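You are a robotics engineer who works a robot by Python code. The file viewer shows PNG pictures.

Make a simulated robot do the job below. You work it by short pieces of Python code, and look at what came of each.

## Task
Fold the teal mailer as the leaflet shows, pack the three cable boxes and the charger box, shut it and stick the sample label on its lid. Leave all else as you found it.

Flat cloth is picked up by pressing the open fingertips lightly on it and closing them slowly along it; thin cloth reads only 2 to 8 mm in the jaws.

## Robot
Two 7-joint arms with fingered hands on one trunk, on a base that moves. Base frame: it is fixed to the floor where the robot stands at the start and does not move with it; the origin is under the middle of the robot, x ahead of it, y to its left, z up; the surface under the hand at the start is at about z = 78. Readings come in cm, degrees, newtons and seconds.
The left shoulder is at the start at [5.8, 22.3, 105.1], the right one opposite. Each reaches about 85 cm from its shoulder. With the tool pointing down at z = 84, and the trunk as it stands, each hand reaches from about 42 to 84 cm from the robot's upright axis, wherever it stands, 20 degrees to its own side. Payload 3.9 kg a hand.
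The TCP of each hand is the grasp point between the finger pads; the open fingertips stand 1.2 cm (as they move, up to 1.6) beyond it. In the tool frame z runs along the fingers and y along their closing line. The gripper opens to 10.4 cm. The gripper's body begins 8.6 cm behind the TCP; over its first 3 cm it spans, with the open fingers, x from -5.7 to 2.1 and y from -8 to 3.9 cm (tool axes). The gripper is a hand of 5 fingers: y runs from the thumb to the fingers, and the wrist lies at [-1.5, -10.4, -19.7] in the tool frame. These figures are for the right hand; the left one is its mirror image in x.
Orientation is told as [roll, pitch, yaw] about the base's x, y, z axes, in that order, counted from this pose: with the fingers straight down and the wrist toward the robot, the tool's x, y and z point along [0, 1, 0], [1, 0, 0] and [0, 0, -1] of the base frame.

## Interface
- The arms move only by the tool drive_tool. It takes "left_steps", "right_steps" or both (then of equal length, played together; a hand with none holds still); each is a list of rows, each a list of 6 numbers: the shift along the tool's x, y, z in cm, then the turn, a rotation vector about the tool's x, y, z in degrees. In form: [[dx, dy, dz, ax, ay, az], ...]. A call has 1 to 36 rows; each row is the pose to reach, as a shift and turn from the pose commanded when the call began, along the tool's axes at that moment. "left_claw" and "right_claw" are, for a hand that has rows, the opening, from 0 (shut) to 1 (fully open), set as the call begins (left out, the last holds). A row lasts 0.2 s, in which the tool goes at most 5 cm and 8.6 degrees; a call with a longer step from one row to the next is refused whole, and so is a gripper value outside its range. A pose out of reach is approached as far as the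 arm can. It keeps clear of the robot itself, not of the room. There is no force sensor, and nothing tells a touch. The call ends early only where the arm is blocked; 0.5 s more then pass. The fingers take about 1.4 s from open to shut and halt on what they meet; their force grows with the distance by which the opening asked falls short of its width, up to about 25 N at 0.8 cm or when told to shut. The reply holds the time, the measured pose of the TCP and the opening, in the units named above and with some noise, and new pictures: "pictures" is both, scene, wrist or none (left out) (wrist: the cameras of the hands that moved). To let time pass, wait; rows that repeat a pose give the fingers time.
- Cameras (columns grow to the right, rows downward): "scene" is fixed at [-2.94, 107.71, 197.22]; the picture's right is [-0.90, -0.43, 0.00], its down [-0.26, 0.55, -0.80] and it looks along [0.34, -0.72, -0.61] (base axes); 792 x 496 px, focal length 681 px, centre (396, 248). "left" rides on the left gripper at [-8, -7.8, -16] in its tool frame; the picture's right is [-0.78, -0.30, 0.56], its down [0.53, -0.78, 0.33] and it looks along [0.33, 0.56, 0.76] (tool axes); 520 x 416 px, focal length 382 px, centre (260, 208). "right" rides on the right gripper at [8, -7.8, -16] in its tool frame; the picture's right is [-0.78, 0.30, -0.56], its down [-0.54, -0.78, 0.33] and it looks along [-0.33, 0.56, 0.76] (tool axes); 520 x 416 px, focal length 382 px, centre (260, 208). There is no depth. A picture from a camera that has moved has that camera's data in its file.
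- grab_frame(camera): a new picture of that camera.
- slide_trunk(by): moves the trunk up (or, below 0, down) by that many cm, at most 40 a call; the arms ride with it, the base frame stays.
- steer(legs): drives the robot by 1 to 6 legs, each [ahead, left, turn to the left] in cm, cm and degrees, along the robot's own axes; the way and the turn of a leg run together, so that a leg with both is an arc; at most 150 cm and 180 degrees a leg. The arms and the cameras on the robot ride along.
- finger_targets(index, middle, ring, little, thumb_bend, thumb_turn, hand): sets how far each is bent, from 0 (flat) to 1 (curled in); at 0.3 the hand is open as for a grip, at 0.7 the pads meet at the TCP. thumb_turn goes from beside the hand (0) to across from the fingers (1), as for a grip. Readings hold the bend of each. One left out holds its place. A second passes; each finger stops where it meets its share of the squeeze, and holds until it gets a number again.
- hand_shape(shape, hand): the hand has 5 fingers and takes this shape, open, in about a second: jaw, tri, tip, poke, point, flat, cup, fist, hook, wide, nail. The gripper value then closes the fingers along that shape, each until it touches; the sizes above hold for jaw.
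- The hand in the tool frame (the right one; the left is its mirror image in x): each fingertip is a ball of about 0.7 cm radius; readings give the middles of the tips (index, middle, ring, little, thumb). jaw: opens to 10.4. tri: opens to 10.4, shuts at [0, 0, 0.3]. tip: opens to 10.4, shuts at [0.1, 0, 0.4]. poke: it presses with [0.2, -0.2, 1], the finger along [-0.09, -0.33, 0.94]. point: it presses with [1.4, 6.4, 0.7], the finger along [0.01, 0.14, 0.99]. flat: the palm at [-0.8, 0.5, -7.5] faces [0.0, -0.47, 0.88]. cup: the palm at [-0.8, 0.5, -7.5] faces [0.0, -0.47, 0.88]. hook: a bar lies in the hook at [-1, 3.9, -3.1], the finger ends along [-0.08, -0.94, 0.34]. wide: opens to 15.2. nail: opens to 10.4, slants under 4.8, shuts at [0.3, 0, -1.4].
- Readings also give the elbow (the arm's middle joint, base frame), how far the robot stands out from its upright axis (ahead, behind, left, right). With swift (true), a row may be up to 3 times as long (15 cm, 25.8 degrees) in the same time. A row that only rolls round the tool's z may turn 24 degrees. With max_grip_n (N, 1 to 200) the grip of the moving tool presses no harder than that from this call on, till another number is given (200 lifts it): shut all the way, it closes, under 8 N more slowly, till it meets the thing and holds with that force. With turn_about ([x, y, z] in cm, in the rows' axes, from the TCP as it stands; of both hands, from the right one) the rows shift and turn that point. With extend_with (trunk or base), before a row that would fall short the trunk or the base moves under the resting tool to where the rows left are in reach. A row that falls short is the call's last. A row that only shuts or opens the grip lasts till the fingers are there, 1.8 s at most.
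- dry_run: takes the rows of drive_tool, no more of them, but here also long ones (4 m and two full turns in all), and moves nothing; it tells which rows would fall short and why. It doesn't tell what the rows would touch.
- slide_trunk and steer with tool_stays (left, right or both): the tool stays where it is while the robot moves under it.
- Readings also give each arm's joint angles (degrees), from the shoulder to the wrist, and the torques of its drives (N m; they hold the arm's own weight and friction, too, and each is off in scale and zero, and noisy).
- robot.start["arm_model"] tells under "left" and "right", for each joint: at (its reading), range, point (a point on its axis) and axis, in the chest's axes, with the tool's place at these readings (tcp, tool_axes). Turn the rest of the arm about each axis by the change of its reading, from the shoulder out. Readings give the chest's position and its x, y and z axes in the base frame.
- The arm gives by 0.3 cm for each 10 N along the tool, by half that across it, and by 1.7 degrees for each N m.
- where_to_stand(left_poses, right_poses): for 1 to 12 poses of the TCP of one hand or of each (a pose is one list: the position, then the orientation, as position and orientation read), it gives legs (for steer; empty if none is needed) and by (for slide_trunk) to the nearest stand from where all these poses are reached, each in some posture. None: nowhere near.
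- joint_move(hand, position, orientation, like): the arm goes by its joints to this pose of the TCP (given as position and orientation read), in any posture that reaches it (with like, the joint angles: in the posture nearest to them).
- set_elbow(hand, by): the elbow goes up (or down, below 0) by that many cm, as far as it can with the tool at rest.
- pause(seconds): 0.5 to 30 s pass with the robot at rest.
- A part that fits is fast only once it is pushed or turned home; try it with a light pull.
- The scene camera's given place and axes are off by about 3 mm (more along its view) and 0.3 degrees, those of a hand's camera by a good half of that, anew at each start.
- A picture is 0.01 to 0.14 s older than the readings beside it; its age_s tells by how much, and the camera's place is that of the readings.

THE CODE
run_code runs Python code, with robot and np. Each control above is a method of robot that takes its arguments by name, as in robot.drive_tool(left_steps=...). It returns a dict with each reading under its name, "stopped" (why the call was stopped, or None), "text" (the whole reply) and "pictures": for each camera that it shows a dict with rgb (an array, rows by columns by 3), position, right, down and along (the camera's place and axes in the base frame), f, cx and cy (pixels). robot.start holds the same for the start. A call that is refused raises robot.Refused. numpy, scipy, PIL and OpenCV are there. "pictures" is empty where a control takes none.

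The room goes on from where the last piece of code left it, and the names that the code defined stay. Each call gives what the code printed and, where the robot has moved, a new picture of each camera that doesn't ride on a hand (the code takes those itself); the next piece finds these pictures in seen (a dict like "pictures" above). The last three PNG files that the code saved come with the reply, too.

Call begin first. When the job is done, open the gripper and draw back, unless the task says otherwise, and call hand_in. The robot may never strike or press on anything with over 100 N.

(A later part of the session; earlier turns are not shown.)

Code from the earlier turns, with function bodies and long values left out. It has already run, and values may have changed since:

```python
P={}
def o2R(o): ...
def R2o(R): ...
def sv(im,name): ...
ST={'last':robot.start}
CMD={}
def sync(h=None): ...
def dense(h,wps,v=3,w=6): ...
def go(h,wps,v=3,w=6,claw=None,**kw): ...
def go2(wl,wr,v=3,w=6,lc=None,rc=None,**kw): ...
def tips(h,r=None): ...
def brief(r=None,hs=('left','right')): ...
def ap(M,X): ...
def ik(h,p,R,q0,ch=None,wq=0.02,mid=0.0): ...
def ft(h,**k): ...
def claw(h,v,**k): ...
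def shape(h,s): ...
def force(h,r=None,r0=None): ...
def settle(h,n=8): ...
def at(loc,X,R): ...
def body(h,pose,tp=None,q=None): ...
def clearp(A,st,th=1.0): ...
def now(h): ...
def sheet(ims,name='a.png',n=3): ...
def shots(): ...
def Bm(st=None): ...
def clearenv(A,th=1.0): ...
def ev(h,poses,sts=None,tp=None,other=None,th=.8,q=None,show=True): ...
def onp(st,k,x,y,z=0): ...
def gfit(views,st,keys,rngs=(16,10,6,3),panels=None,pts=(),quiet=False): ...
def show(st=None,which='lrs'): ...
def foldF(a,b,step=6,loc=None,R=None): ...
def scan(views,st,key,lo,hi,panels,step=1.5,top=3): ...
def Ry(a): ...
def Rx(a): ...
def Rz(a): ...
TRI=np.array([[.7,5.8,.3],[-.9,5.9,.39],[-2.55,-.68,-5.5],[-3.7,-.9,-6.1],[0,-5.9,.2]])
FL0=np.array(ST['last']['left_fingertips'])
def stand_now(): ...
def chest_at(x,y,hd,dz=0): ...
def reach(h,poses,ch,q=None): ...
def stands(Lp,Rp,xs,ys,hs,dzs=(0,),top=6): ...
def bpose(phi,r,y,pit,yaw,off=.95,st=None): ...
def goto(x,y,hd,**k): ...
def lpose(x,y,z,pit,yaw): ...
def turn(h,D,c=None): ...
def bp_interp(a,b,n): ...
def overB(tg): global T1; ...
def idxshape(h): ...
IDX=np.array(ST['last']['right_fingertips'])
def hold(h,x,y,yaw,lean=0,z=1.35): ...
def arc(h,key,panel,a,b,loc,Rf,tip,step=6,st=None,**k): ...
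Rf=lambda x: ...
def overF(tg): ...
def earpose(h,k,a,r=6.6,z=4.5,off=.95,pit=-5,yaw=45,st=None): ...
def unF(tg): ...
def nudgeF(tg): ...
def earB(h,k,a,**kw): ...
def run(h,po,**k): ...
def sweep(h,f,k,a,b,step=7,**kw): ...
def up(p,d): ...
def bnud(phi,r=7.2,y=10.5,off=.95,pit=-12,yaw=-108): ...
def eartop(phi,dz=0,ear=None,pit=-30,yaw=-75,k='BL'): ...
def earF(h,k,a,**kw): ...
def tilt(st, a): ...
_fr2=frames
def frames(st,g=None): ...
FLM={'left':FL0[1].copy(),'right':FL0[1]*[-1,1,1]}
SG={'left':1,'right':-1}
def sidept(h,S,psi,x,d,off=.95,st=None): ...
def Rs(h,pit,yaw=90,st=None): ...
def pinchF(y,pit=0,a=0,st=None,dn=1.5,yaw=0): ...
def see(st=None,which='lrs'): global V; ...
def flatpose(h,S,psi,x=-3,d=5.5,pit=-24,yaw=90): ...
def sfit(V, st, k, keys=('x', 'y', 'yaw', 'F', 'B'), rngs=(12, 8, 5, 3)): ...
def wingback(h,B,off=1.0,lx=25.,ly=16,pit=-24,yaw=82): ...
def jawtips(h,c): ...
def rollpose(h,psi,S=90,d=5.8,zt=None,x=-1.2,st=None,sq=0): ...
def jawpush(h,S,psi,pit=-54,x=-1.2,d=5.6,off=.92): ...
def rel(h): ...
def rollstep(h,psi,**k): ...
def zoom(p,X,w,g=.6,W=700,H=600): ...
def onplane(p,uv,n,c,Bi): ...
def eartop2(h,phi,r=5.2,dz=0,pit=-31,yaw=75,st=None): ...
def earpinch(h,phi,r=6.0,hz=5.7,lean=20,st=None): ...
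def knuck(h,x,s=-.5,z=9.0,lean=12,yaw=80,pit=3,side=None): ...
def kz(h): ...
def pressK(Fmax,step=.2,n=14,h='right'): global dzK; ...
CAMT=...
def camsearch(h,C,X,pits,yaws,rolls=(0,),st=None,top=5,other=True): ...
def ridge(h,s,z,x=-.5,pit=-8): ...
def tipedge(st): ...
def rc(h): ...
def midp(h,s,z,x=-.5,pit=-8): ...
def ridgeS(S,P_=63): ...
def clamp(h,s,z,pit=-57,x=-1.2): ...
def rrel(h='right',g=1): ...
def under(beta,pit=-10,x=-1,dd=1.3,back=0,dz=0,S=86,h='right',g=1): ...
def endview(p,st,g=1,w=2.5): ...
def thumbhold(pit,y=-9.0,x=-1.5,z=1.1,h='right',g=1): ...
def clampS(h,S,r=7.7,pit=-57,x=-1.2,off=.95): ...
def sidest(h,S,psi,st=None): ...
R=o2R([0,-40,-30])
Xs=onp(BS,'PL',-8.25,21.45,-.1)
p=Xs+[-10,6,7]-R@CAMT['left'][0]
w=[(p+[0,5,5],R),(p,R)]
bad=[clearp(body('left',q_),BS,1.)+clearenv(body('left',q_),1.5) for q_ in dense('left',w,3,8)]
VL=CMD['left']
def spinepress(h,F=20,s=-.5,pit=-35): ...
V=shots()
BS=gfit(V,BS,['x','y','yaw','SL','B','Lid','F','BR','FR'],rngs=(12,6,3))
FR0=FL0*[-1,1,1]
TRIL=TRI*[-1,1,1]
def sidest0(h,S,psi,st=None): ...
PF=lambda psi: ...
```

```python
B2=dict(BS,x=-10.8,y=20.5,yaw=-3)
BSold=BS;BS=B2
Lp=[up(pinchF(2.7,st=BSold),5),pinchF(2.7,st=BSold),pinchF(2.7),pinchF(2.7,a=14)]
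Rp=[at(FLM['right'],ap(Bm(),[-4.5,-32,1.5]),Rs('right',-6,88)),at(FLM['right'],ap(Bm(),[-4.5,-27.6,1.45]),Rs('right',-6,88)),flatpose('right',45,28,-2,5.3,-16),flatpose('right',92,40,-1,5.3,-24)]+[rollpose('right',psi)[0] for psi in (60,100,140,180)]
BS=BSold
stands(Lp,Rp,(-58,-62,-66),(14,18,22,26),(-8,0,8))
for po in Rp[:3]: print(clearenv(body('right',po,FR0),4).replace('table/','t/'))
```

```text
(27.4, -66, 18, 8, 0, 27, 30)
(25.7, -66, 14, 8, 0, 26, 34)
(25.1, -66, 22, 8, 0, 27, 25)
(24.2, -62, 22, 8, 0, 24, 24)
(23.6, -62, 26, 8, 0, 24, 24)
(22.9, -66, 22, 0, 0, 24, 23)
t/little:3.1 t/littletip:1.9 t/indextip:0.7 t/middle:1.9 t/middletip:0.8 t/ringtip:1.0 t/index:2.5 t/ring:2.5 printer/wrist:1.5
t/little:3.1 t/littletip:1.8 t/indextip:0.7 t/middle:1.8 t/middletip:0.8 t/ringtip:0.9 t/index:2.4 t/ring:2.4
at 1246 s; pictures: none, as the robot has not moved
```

```python
p,R=CMD['left'];go('left',[(p+[0,6,8],R),(np.array([-14,42,20.]),o2R([0,0,-30]))],v=3,w=8)
p,R=CMD['right'];go('right',[(p+[-2,-10,3],R),(np.array([-14,-14,14.]),o2R([0,-6,85]))],v=3,w=8)
r=goto(-64,21,6);print(r['stopped']);sync()
shape('left','tri');claw('left',.35,max_grip_n=200)
shape('right','flat');ft('right',thumb_bend=0,thumb_turn=0);settle('right')
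w=[up(pinchF(2.7),[0,8,9]),up(pinchF(2.7),6)]
print(ev('left',dense('left',w,5,10),BS,None,now('right'),th=1.5))
go('left',w,w=8);brief()
V=shots();BS=gfit(V,BS,['x','y','yaw','B','F','BR','FR'],rngs=(12,6,3));show(BS,'ls')
```

```text
robot at [-63.83  20.51   0.  ] 6.300000000000001
None
  0 [ 85  59 -50 126  79 -87  35] e=0.0 |   (37.7, 'index', 'middletip')
  1 [ 93  53 -61 127  74 -87  47] e=0.0 |   (33.5, 'index', 'middletip')
  2 [ 99  46 -70 127  70 -87  58] e=0.0 |   (29.3, 'index', 'middletip')
  3 [103  38 -77 125  67 -88  69] e=0.0 |   (25.1, 'index', 'middletip')
  4 [106  29 -82 121  65 -89  78] e=0.0 |   (21.0, 'index', 'middletip')
  5 [107  21 -86 118  63 -88  83] e=0.0 |   (16.9, 'index', 'middletip')
  6 [106  14 -88 114  61 -88  86] e=0.0 |   (12.8, 'index', 'middletip')
(6.27775939095098e-05, 16.525966228385073)
t=1262.4 
 l p=[-19.38  20.27  13.04] o=[ 0.2  0.2 -7.7] op=3.53 err=[ 0.12  0.08 -0.1 ] aerr=0.4 j=[  92   12  -74  115   52 -101   78] el=[-29  52  24]
 r p=[-16.7   -5.89  13.97] o=[ 0.  -6.3 91.3] op=16.84 err=[-0.16 -0.13 -0.06] aerr=0.1 j=[ 94  75 -76  98 128 -79 -63] el=[-42 -31  28]
[126, 137, 295] med 0.52 {'x': -11.41, 'y': 16.29, 'yaw': -8.15, 'B': 85.85, 'F': 92.49, 'BR': 89.09, 'FR': 90.28}
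at 1262 s; pictures: scene, l.png, s.png
```

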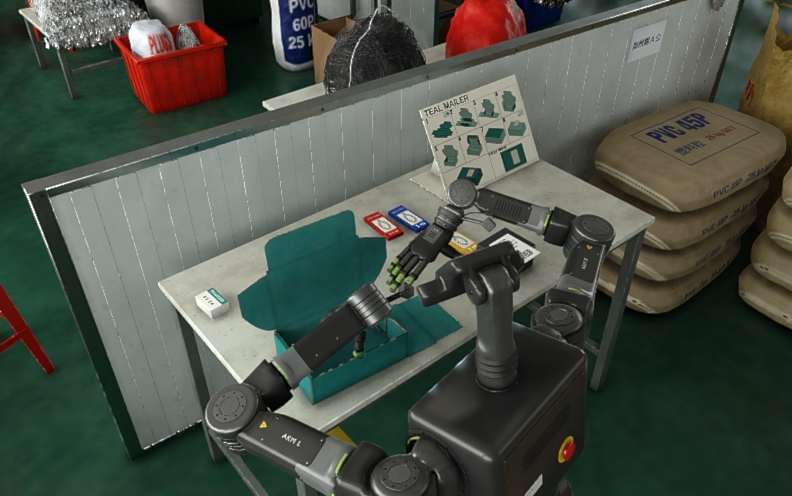

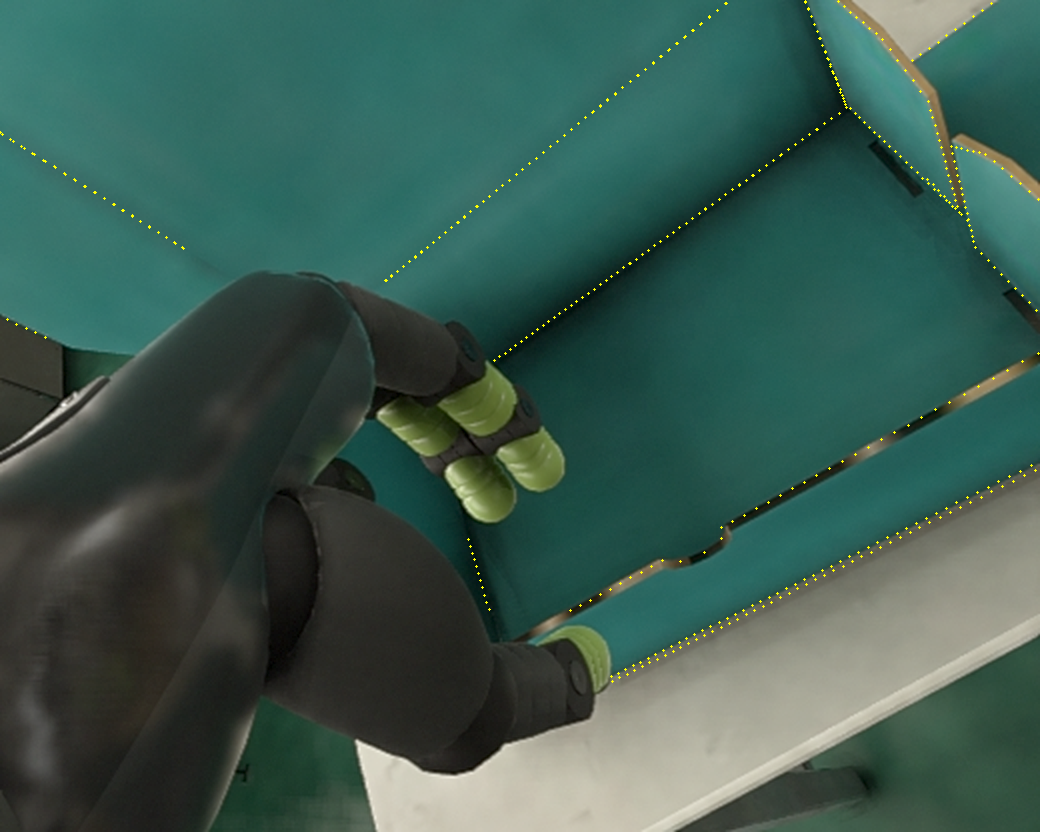

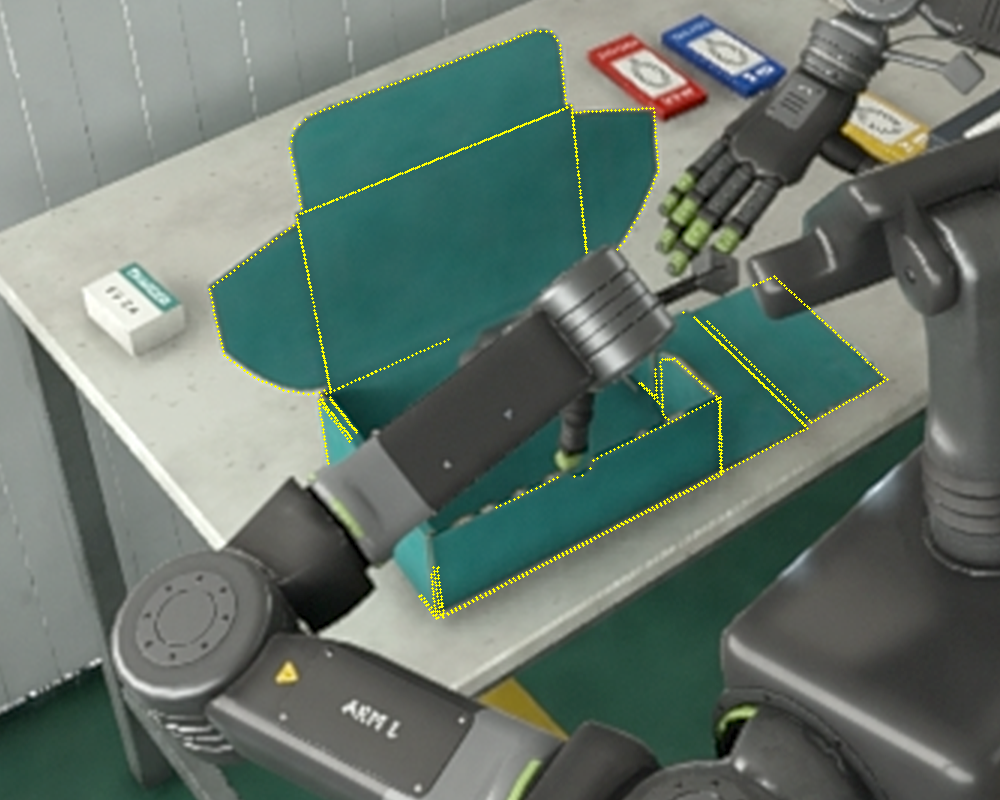

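```python
import inspect
print(B2, FLM, FR0, TRI, IDX)
see(BS,'lrs'); brief()
```

```text
{'x': -10.8, 'y': 20.5, 'yaw': -3, 'z': 0.19, 'F': 91, 'FL': 90, 'FR': 91.93, 'B': 85.84, 'BL': 90, 'BR': 90.34, 'Lid': -1.5, 'SL': 90, 'PL': 90, 'IL': 90, 'WL': -0.1, 'rol': 0} {'left': array([ 1.18, 10.65, -1.99]), 'right': array([-1.18, 10.65, -1.99])} [[ 1.11  9.27 -2.07]
 [-1.18 10.65 -1.99]
 [-3.27  9.67 -2.29]
 [-5.34  7.44 -3.39]
 [10.66 -4.44 -9.07]] [[ 0.7   5.8   0.3 ]
 [-0.9   5.9   0.39]
 [-2.55 -0.68 -5.5 ]
 [-3.7  -0.9  -6.1 ]
 [ 0.   -5.9   0.2 ]] [[ 1.21  9.6  -2.43]
 [-0.93 -0.39 -4.71]
 [-2.53 -0.67 -5.48]
 [-3.74 -0.87 -6.14]
 [ 0.61 -0.4  -4.1 ]]
t=1262.4 
 l p=[-19.38  20.27  13.04] o=[ 0.2  0.2 -7.7] op=3.53 err=[ 0.12  0.08 -0.1 ] aerr=0.4 j=[  92   12  -74  115   52 -101   78] el=[-29  52  24]
 r p=[-16.7   -5.89  13.97] o=[ 0.  -6.3 91.3] op=16.84 err=[-0.16 -0.13 -0.06] aerr=0.1 j=[ 94  75 -76  98 128 -79 -63] el=[-42 -31  28]
at 1262 s; pictures: l.png, r.png, s.png
```

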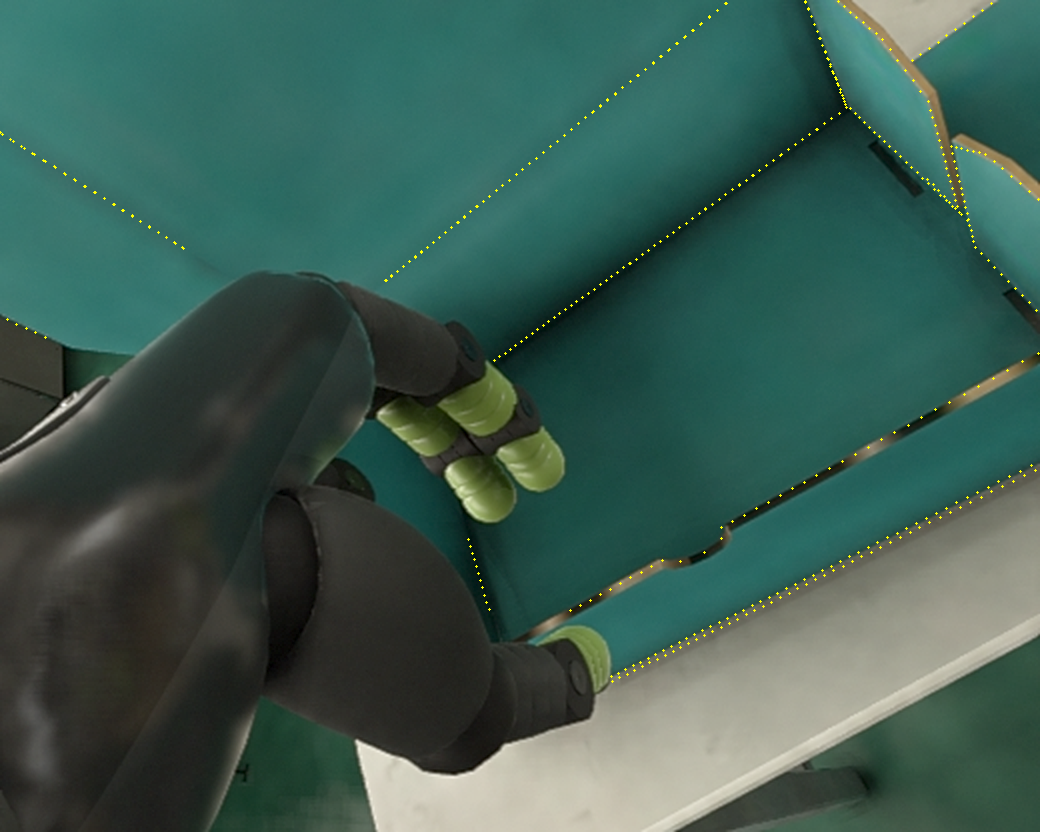

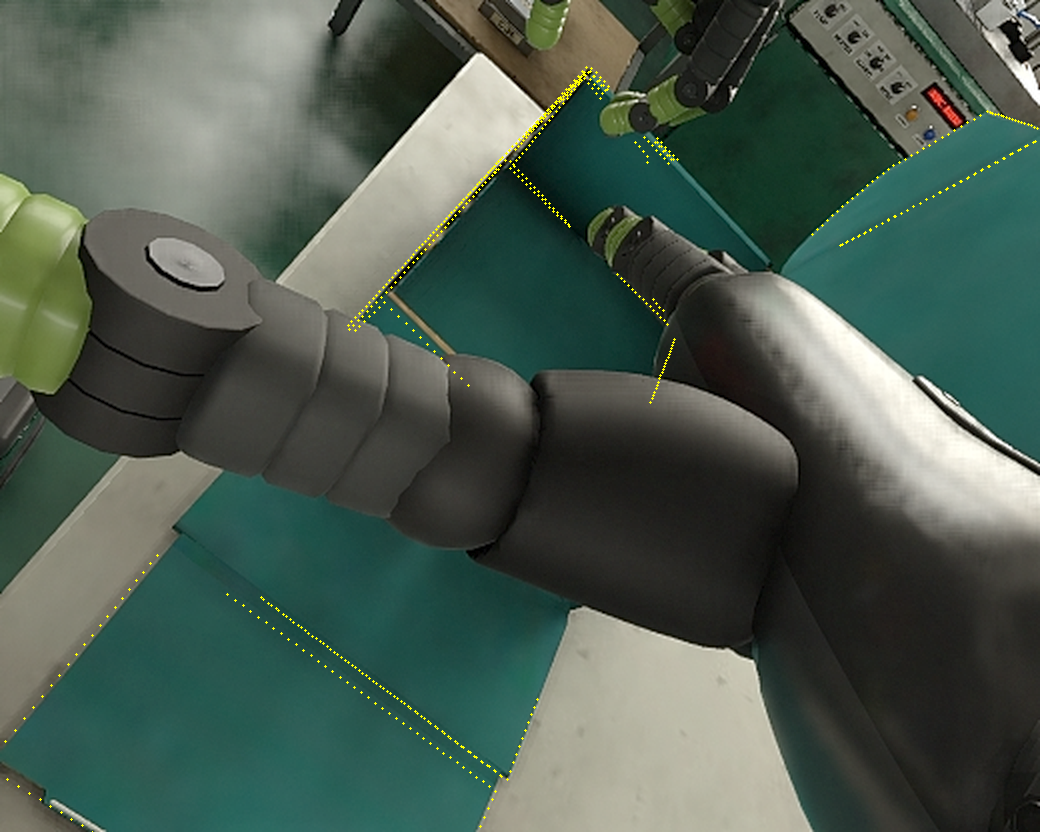

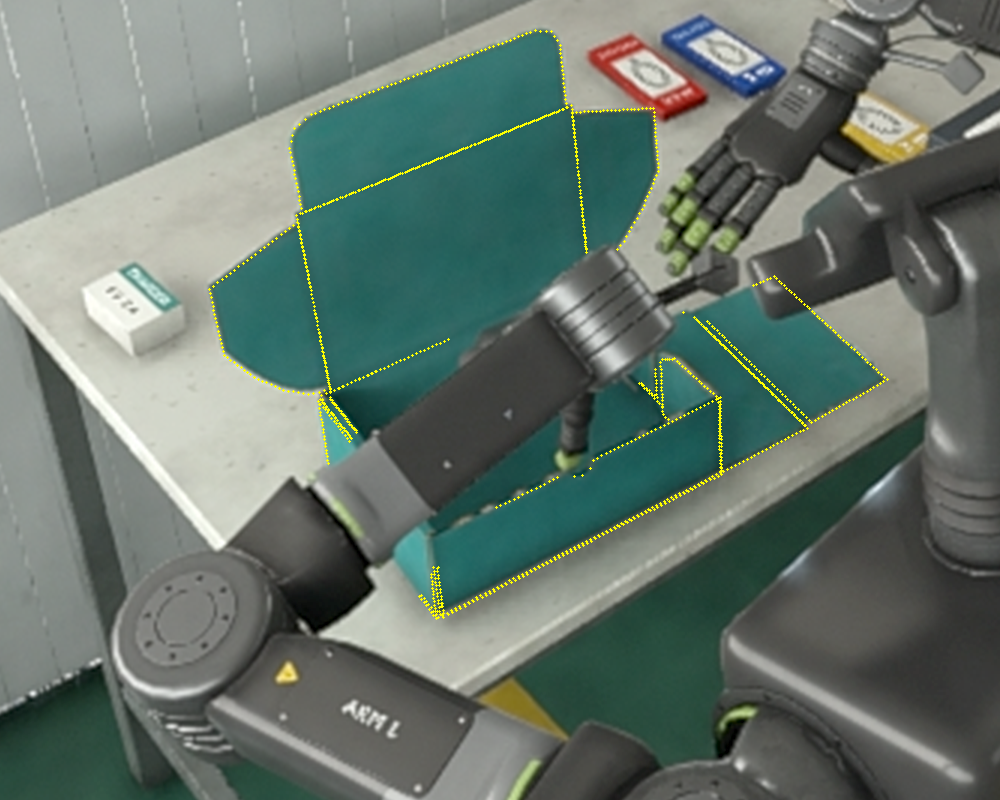

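```python
go('left',[up(pinchF(2.7),2.5),pinchF(2.7)],v=1.5)
claw('left',0,max_grip_n=14);settle('left',3);brief()
# slide along the table to B2
path=[]
for f in np.linspace(0,1,6)[1:]:
    s=dict(BS);
    for k in ['x','y','yaw']: s[k]=BS[k]+f*(B2[k]-BS[k])
    path.append(pinchF(2.7,st=s,yaw=2*f))
print(ev('left',path,None,other=now('right')))
go('left',path,v=.6,w=2)
V=shots();BS=gfit(V,dict(BS,x=B2['x'],y=B2['y'],yaw=B2['yaw']),['x','y','yaw'],rngs=(20,12,6));BS=gfit(V,BS,['x','y','yaw','F','B','FR','BR'],rngs=(6,3));show(BS,'ls');brief()
```

```text
t=1268.9 
 l p=[-19.34  20.31   7.04] o=[ 0.1  0.2 -8.4] op=0.00 err=[-0.03  0.16 -0.09] aerr=0.3 j=[ 86  14 -80 115  45 -96  79] el=[-30  53  21]
 r p=[-16.61  -5.79  13.97] o=[ 0.  -6.4 91.3] op=16.84 err=[-0.07 -0.03 -0.06] aerr=0.1 j=[ 94  75 -75  98 128 -79 -63] el=[-42 -31  28]
  0 [ 91  15 -84 116  47 -93  83] e=0.0 |   (12.7, 'cam', 'index')
  1 [ 94  16 -87 116  49 -92  86] e=0.0 |   (12.9, 'cam', 'index')
  2 [ 95  17 -88 117  50 -91  88] e=0.0 |   (13.0, 'cam', 'index')
  3 [ 96  18 -89 117  50 -91  89] e=0.0 |   (13.2, 'cam', 'index')
  4 [ 96  19 -90 118  51 -91  91] e=0.0 |   (13.4, 'cam', 'index')
(3.1054161211850995e-05, 21.839576490063664)
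[99, 149, 293] med 0.64 {'x': -10.73, 'y': 20.79, 'yaw': -2.25}
[94, 150, 294] med 0.47 {'x': -10.78, 'y': 20.73, 'yaw': -2.24, 'F': 93.11, 'B': 85.44, 'FR': 90.91, 'BR': 89.7}
t=1271.3 
 l p=[-18.84  23.68   7.17] o=[-0.1 -0.1 -1.2] op=0.00 err=[0.17 0.04 0.04] aerr=0.2 j=[ 85  18 -79 118  44 -99  83] el=[-31  55  21]
 r p=[-16.6   -5.8   13.97] o=[ 0.  -6.4 91.3] op=16.84 err=[-0.07 -0.04 -0.06] aerr=0.1 j=[ 94  75 -75  98 128 -79 -63] el=[-42 -31  28]
at 1271 s; pictures: scene, l.png, s.png
```

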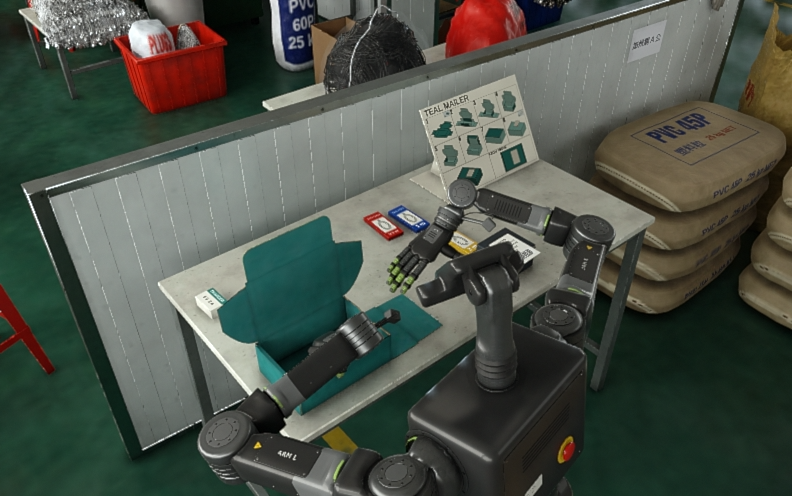

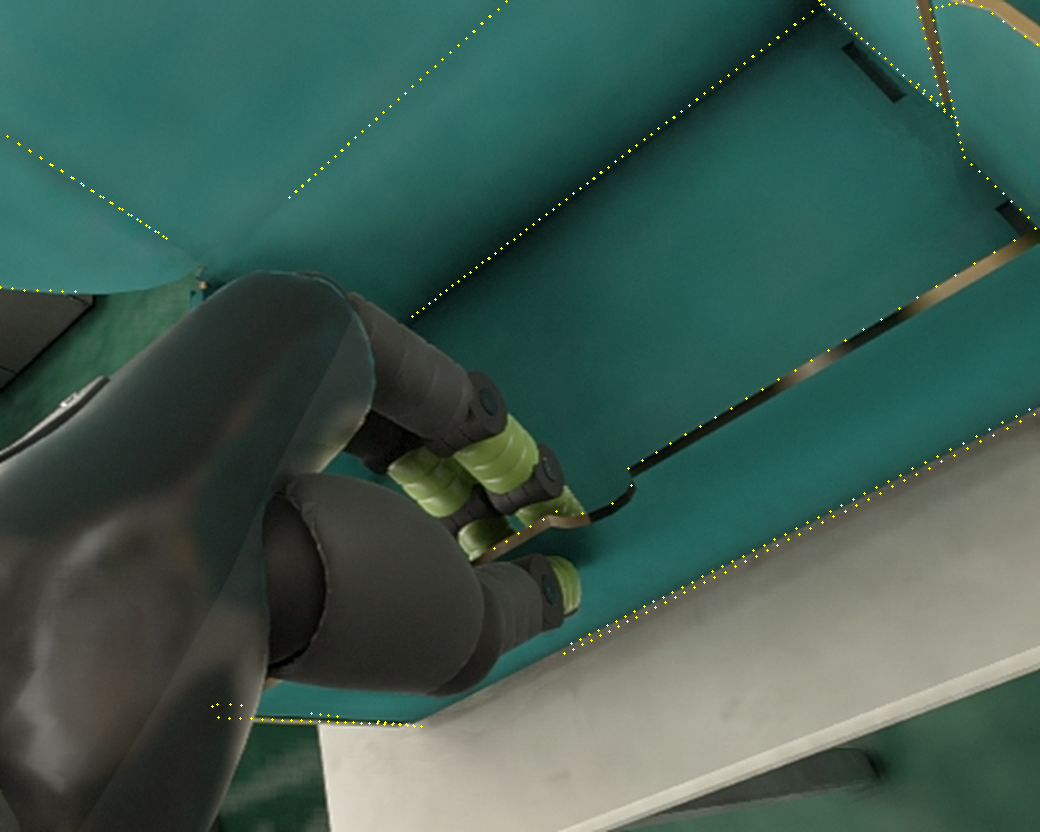

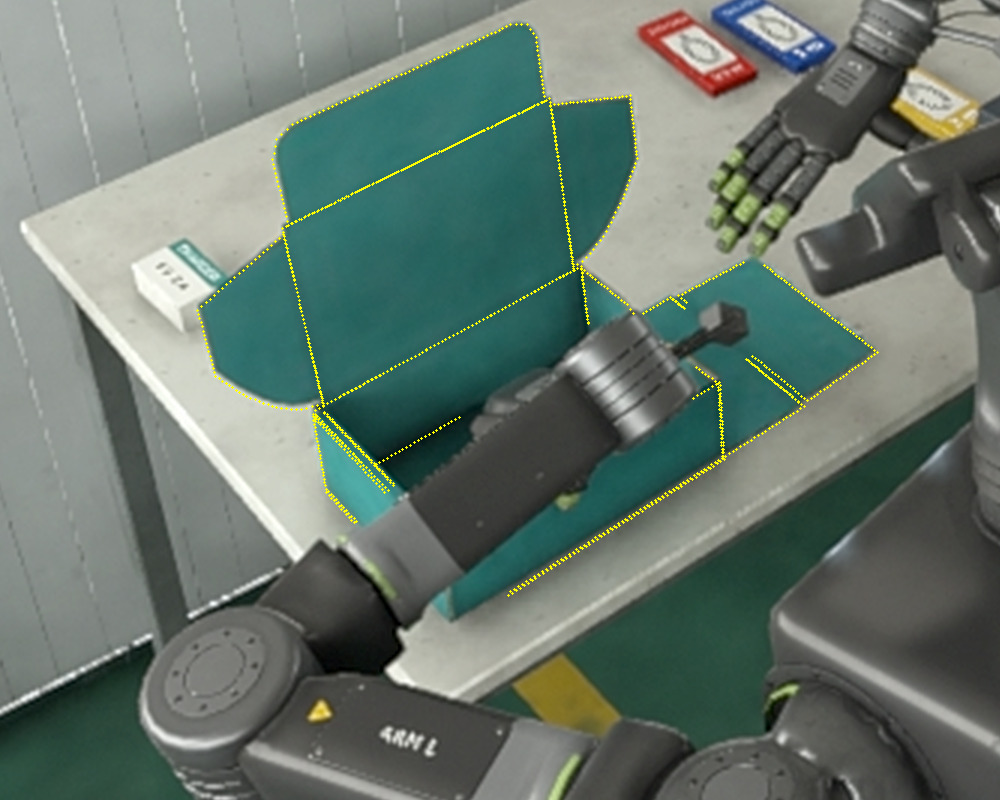

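```python
h='right'
PIN0=CMD['left']
def pin(a):
    M=frames(tilt(BS,a))['base']@np.linalg.inv(frames(BS)['base'])
    X=ap(M,PIN0[0]+PIN0[1]@np.array([0,0,.3]))
    R=Rz(BS['yaw'])@Ry(a*.5)@Rz(-BS['yaw'])@PIN0[1]
    return at([0,0,.3],X,R)
print(pin(14)[0],R2o(pin(14)[1]),pinchF(2.7,a=14)[0],R2o(pinchF(2.7,a=14)[1]))
A0=at(FLM[h],ap(Bm(),[-4.5,-32,6]),Rs(h,-6,88))
A1=at(FLM[h],ap(Bm(),[-4.5,-32,1.5]),Rs(h,-6,88))
A2=at(FLM[h],ap(Bm(),[-4.5,-27.6,1.45]),Rs(h,-6,88))
Lb=body('left',pin(14))
print(ev(h,[A0,A1,A2],tilt(BS,14),other=Lb))
seq=[(12,12,-10),(22,22,-14),(35,35,-16),(50,45,-20),(65,45,-24),(80,45,-24),(92,45,-24)]
for S,psi,pit in seq:
    po=flatpose(h,S,psi-S if False else 0,-3,5.3,pit)
    print(S,po[0])
print(sidest(h,40,20))
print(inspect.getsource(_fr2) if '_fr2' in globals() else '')
```

```text
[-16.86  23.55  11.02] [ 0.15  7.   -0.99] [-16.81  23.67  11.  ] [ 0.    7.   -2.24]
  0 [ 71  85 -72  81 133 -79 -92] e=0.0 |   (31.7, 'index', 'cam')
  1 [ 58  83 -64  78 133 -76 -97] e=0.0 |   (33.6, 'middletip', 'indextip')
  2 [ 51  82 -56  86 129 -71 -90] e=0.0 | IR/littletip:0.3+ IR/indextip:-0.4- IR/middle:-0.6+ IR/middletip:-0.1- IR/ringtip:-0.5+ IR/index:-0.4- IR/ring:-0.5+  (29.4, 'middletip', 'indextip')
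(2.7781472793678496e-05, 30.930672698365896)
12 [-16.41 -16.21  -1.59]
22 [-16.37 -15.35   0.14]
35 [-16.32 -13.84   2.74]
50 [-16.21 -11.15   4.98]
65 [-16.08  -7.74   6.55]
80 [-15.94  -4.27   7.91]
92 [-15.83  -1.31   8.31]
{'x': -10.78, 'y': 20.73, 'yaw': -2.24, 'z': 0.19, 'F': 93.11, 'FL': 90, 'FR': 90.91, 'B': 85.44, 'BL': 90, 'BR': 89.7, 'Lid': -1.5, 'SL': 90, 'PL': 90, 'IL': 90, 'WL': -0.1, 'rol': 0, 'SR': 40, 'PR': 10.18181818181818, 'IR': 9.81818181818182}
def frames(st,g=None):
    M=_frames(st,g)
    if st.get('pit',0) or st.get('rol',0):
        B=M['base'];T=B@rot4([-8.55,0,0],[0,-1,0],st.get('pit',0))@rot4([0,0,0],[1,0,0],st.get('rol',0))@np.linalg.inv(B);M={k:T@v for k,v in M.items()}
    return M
at 1271 s; pictures: none, as the robot has not moved
```

```python
A0=at(FLM[h],ap(Bm(),[-5.2,-32.3,9]),Rs(h,-6,88))
A1=at(FLM[h],ap(Bm(),[-5.2,-32.3,1.5]),Rs(h,-6,88))
A2=at(FLM[h],ap(Bm(),[-5.2,-27.4,1.4]),Rs(h,-6,88))
ev(h,[A0,A1,A2],tilt(BS,16),other=Lb,th=2)
go('right',[A0],v=2.5);go('right',[A1],v=1.5)
go('left',[pin(a) for a in (4,8,12,16)],v=.8,w=2)
V=shots();s=gfit(V,tilt(BS,16),['_t','rol','SR','B'],rngs=(16,10,6,3));show(s,'lrs');brief();print(tips('right'))
```

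```text
0 [ 75  88 -71  83 133 -82 -89] e=0.0 |   (30.2, 'index', 'cam')
  1 [ 60  84 -67  79 134 -75 -98] e=0.0 |  table/ringtip:1.1 table/middletip:0.9 table/indextip:1.1 printer/wrist:1.4 (33.9, 'middletip', 'indextip')
  2 [ 53  83 -58  88 130 -69 -90] e=0.0 | IR/little:1.3+ IR/littletip:0.1- IR/indextip:0.4- IR/middle:-0.3- IR/middletip:0.6- IR/ringtip:-0.5- IR/index:-0.6- IR/ring:-0.5- table/ringtip:1.0 table/middle:2.0 table/middletip:0.8 table/indextip:1.0 (29.2, 'middletip', 'indextip')
[110, 65, 275] med 0.64 {'_t': 17.33, 'rol': -1.31, 'SR': 0.38, 'B': 85.63}
t=1277.2 
 l p=[-16.29  23.52  11.48] o=[ 0.2  8.1 -1.1] op=0.00 err=[ 0.19 -0.01 -0.05] aerr=0.2 j=[  90   15  -72  106   57 -101   74] el=[-30  54  24]
 r p=[-19.25 -21.54  -1.45] o=[ 0.1 -6.1 85.6] op=16.84 err=[-0.06  0.07  0.14] aerr=0.2 j=[ 73  85 -82  80 136 -74 -98] el=[-48 -33  26]
[[-19.67 -12.22   1.96]
 [-17.44 -11.37   1.77]
 [-15.28 -12.32   1.98]
 [-13.23 -14.8    2.97]
 [-30.36 -26.25   7.  ]]
at 1277 s; pictures: scene, l.png, r.png, s.png
```

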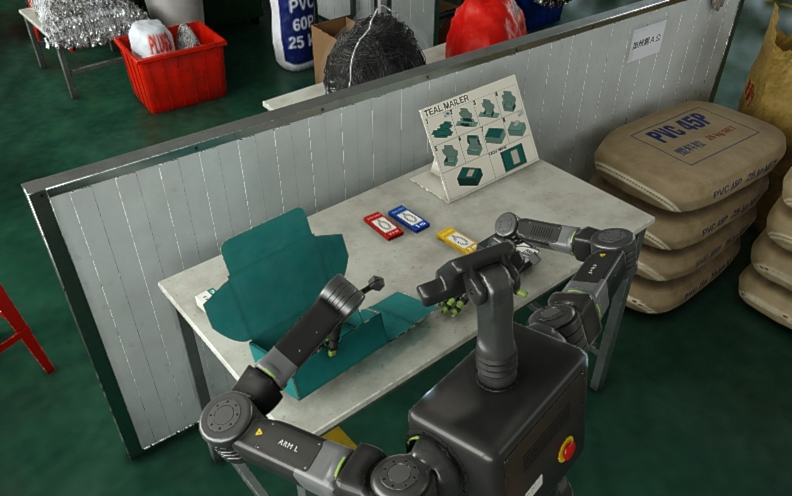

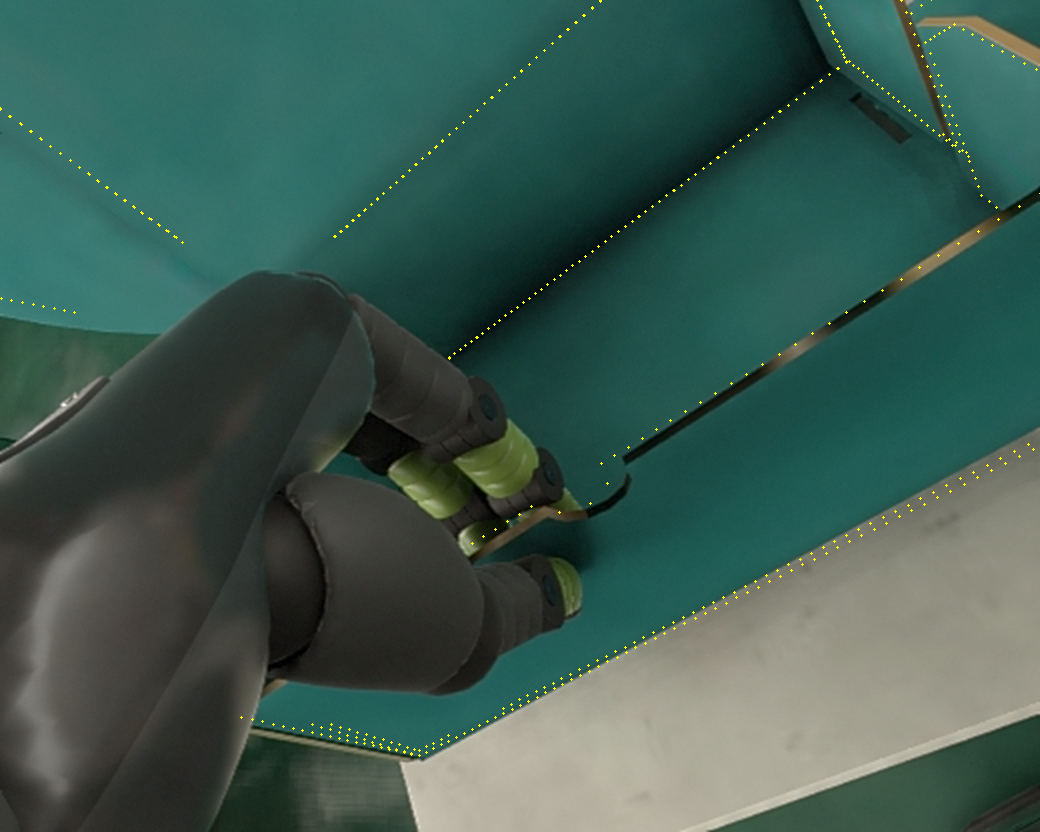

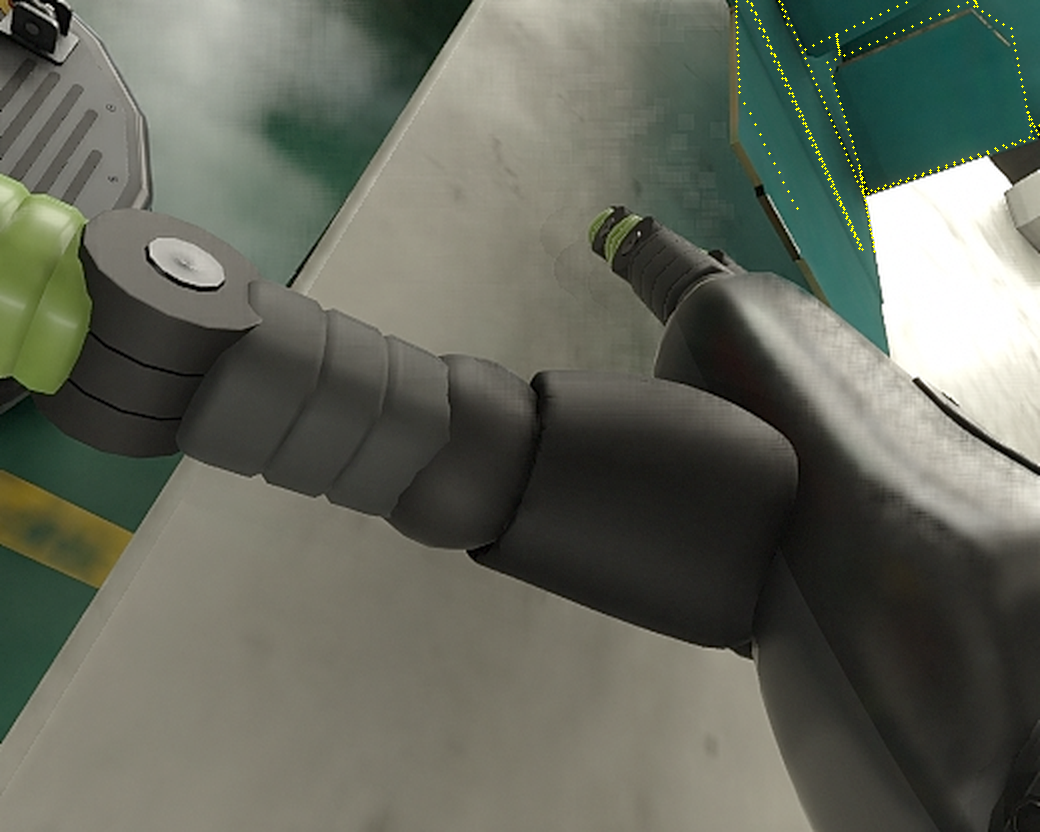

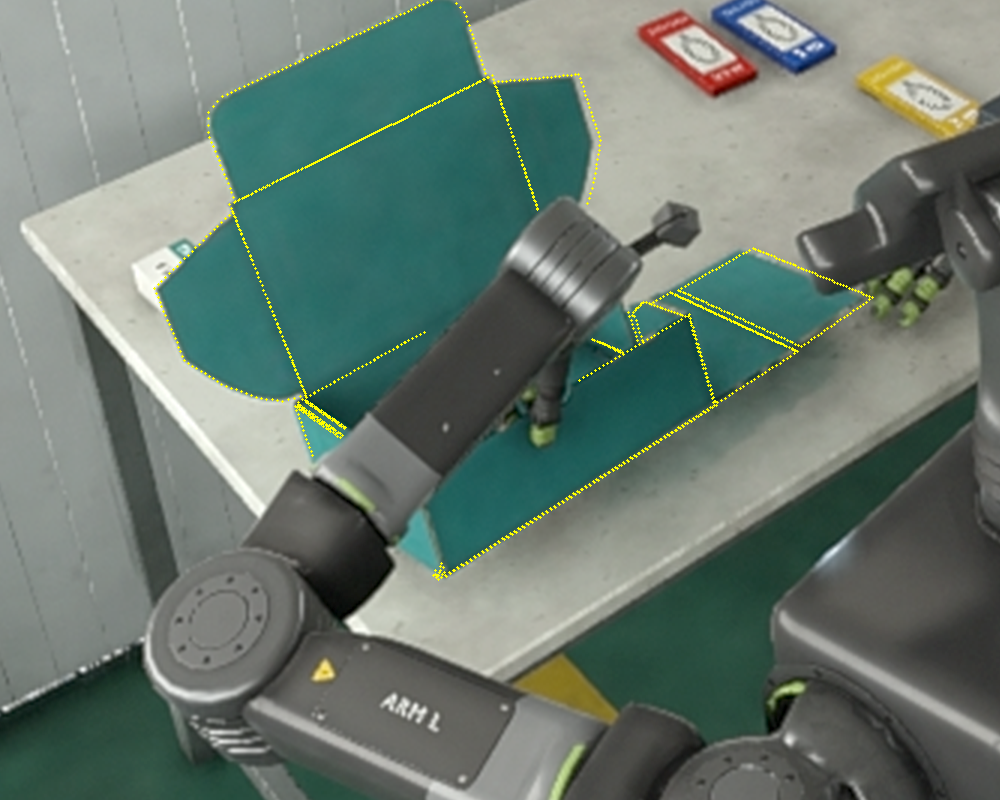

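```python
A1=at(FLM[h],ap(Bm(),[-5.2,-31,1.15]),Rs(h,-7,88))
A2=at(FLM[h],ap(Bm(),[-5.0,-27.2,1.15]),Rs(h,-10,88))
ev(h,[A1,A2],tilt(BS,17),th=1.6)
go('right',[A1,A2],v=1,w=2);print(tips('right'))
A3=at(FLM[h],ap(Bm(),[-4.5,-26.4,2.0]),Rs(h,-12,88))
go2([pin(a) for a in (12,8,4,0)],[A2,A2,A3,A3],v=.8,w=2)
V=shots();s=gfit(V,dict(BS,SR=10,PR=4,IR=4),['x','y','yaw','SR','PR','rol'],rngs=(16,10,6,3));show(s,'lrs');brief();print(tips('right'))
```

```text
0 [ 61  84 -70  81 135 -73 -98] e=0.0 |  table/ringtip:0.8 table/middletip:0.6 table/indextip:0.7 printer/wrist:1.5 
  1 [ 51  82 -59  85 135 -69 -95] e=0.0 | IR/little:1.0+ IR/littletip:0.3- IR/indextip:1.0- IR/middle:0.2- IR/middletip:1.1- IR/ringtip:0.1- IR/index:-0.2+ IR/ring:-0.4- table/ringtip:0.7 table/middletip:0.6 table/littletip:1.5 table/indextip:0.7 
[[-19.07  -7.27   1.31]
 [-16.84  -6.41   1.19]
 [-14.68  -7.38   1.36]
 [-12.64  -9.92   2.18]
 [-29.8  -21.58   5.36]]
[93, 97, 304] med 0.50 {'x': -10.45, 'y': 21.1, 'yaw': 1.16, 'SR': 9.53, 'PR': 6.61, 'rol': -0.6}
t=1281.2 
 l p=[-18.91  23.7    7.09] o=[ 0.2  0.  -1.1] op=0.00 err=[ 0.1   0.07 -0.04] aerr=0.2 j=[ 86  18 -80 118  44 -99  83] el=[-31  55  21]
 r p=[-18.25 -15.33  -2.07] o=[ -0.2 -12.2  85.6] op=16.84 err=[-0.03  0.03  0.09] aerr=0.3 j=[ 76  83 -87  85 142 -67 -97] el=[-47 -32  26]
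[[-18.72  -6.42   2.29]
 [-16.44  -5.42   1.99]
 [-14.33  -6.53   2.37]
 [-12.29  -9.11   3.11]
 [-29.47 -20.89   5.68]]
at 1281 s; pictures: scene, l.png, r.png, s.png
```

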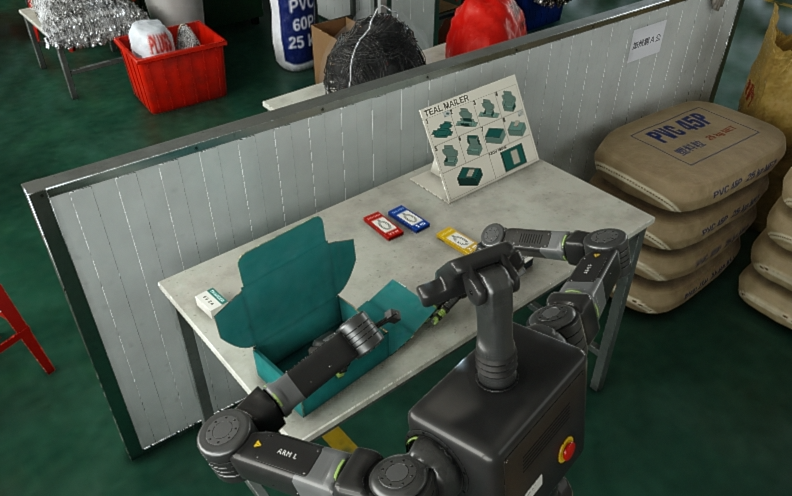

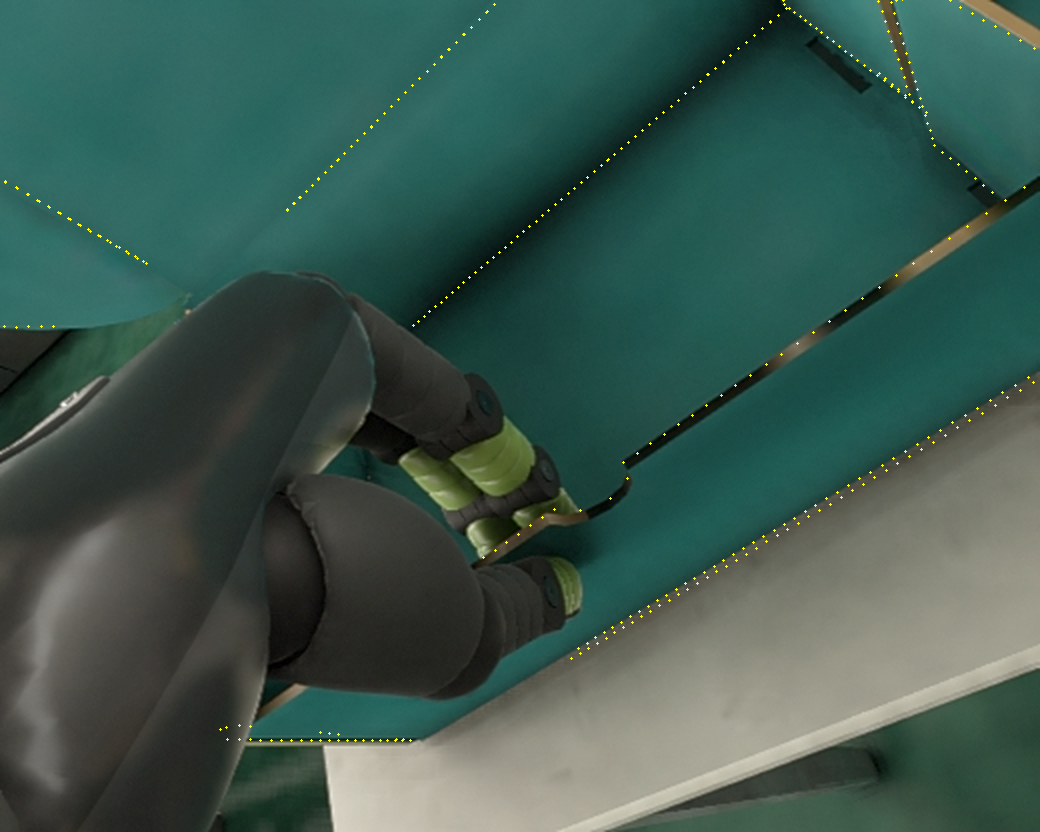

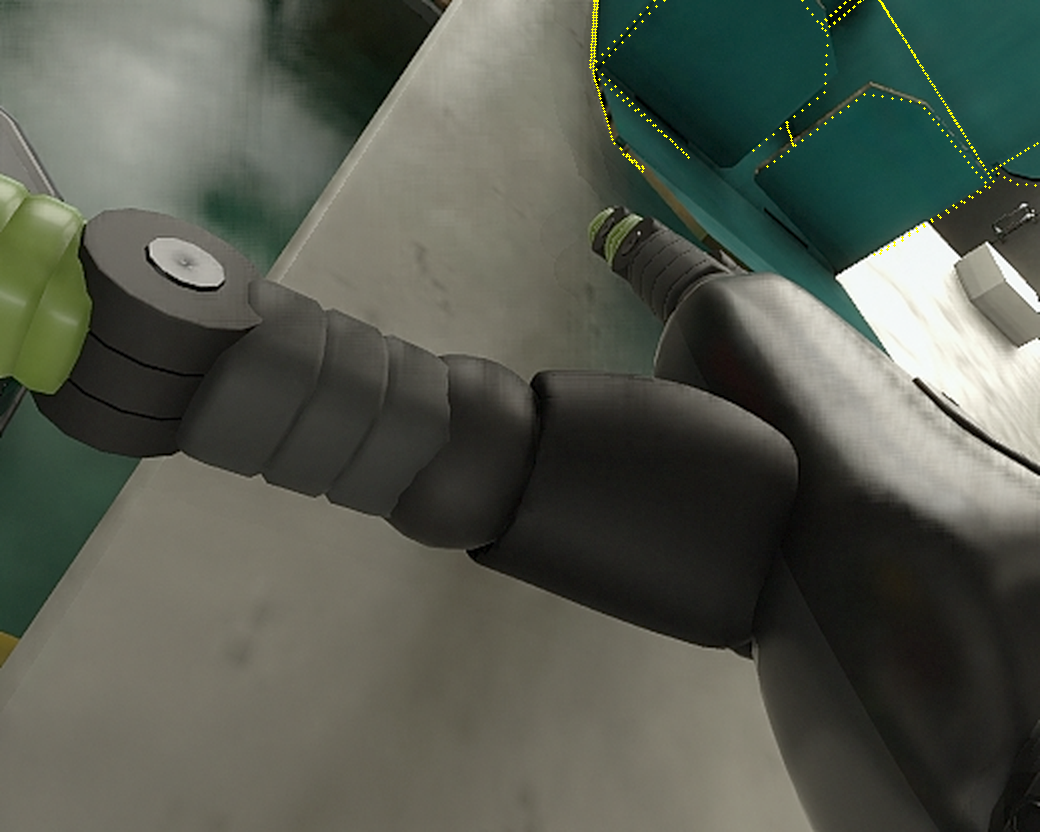

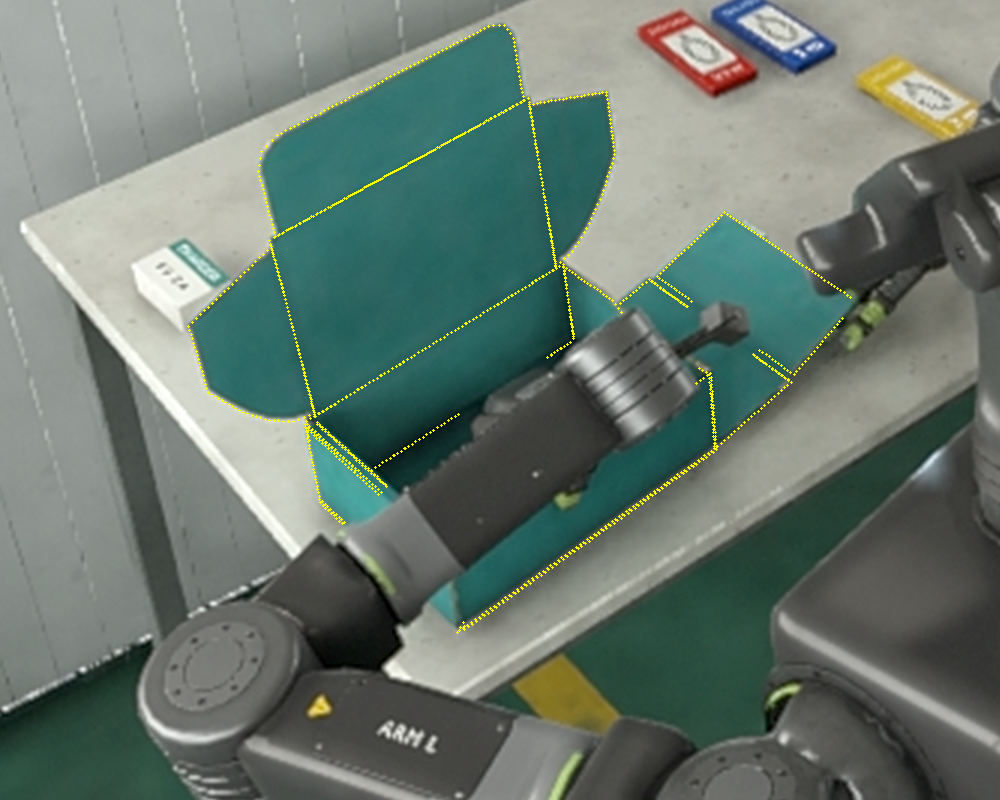

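```python
BS.update(x=s['x'],y=s['y'],yaw=s['yaw'])
seq=[(16,12,-14),(24,18,-16),(34,22,-18),(44,24,-20),(54,24,-22)]
W1=[flatpose(h,S,psi,-4.8,5.0,pit,87) for S,psi,pit in seq]
ev(h,W1,[sidest(h,S,psi) for S,psi,pit in seq],other=now('left'),th=.6)
go('right',W1,v=1,w=2)
V=shots();s=gfit(V,sidest(h,54,24),['x','y','yaw','SR','PR','rol'],rngs=(16,10,6,3));show(s,'lrs');brief();print(rel('right'))
```

```text
0 [ 64  78 -68  78 138 -75 -96] e=0.0 | IR/indextip:-0.7- IR/middle:0.1- IR/middletip:0.2- IR/ringtip:-0.1- IR/index:-0.7- IR/ring:-0.2-  (27.2, 'middletip', 'index')
  1 [ 55  77 -54  80 136 -78 -92] e=0.0 | IR/middletip:0.3- IR/index:0.0- IR/indextip:0.1-  (25.5, 'index', 'cam')
  2 [ 48  76 -43  83 135 -79 -87] e=0.0 | IR/middletip:0.3-  (23.1, 'index', 'cam')
  3 [ 42  74 -32  86 132 -79 -82] e=0.0 | IR/middletip:0.2-  (20.9, 'index', 'cam')
  4 [ 37  70 -23  89 129 -80 -77] e=0.0 | IR/middletip:0.2-  (18.8, 'index', 'cam')
[108, 154, 292] med 0.51 {'x': -10.31, 'y': 21.5, 'yaw': 3.52, 'SR': 59.79, 'PR': -10.15, 'rol': -0.5}
t=1284.6 
 l p=[-18.89  23.73   7.11] o=[ 0.2  0.  -1.1] op=0.00 err=[ 0.11  0.1  -0.02] aerr=0.2 j=[ 86  18 -80 118  44 -99  83] el=[-31  55  21]
 r p=[-16.49  -8.13   6.36] o=[ -0.  -21.8  88.1] op=16.84 err=[-0.17 -0.1   0.  ] aerr=0.2 j=[ 79  80 -80  90 146 -70 -88] el=[-45 -32  26]
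[[ -7.34   8.21  12.14]
 [ -5.06   7.28  11.93]
 [ -2.95   8.23  12.24]
 [ -0.85  10.84  12.57]
 [-17.75  23.3   12.97]]
at 1285 s; pictures: scene, l.png, r.png, s.png
```

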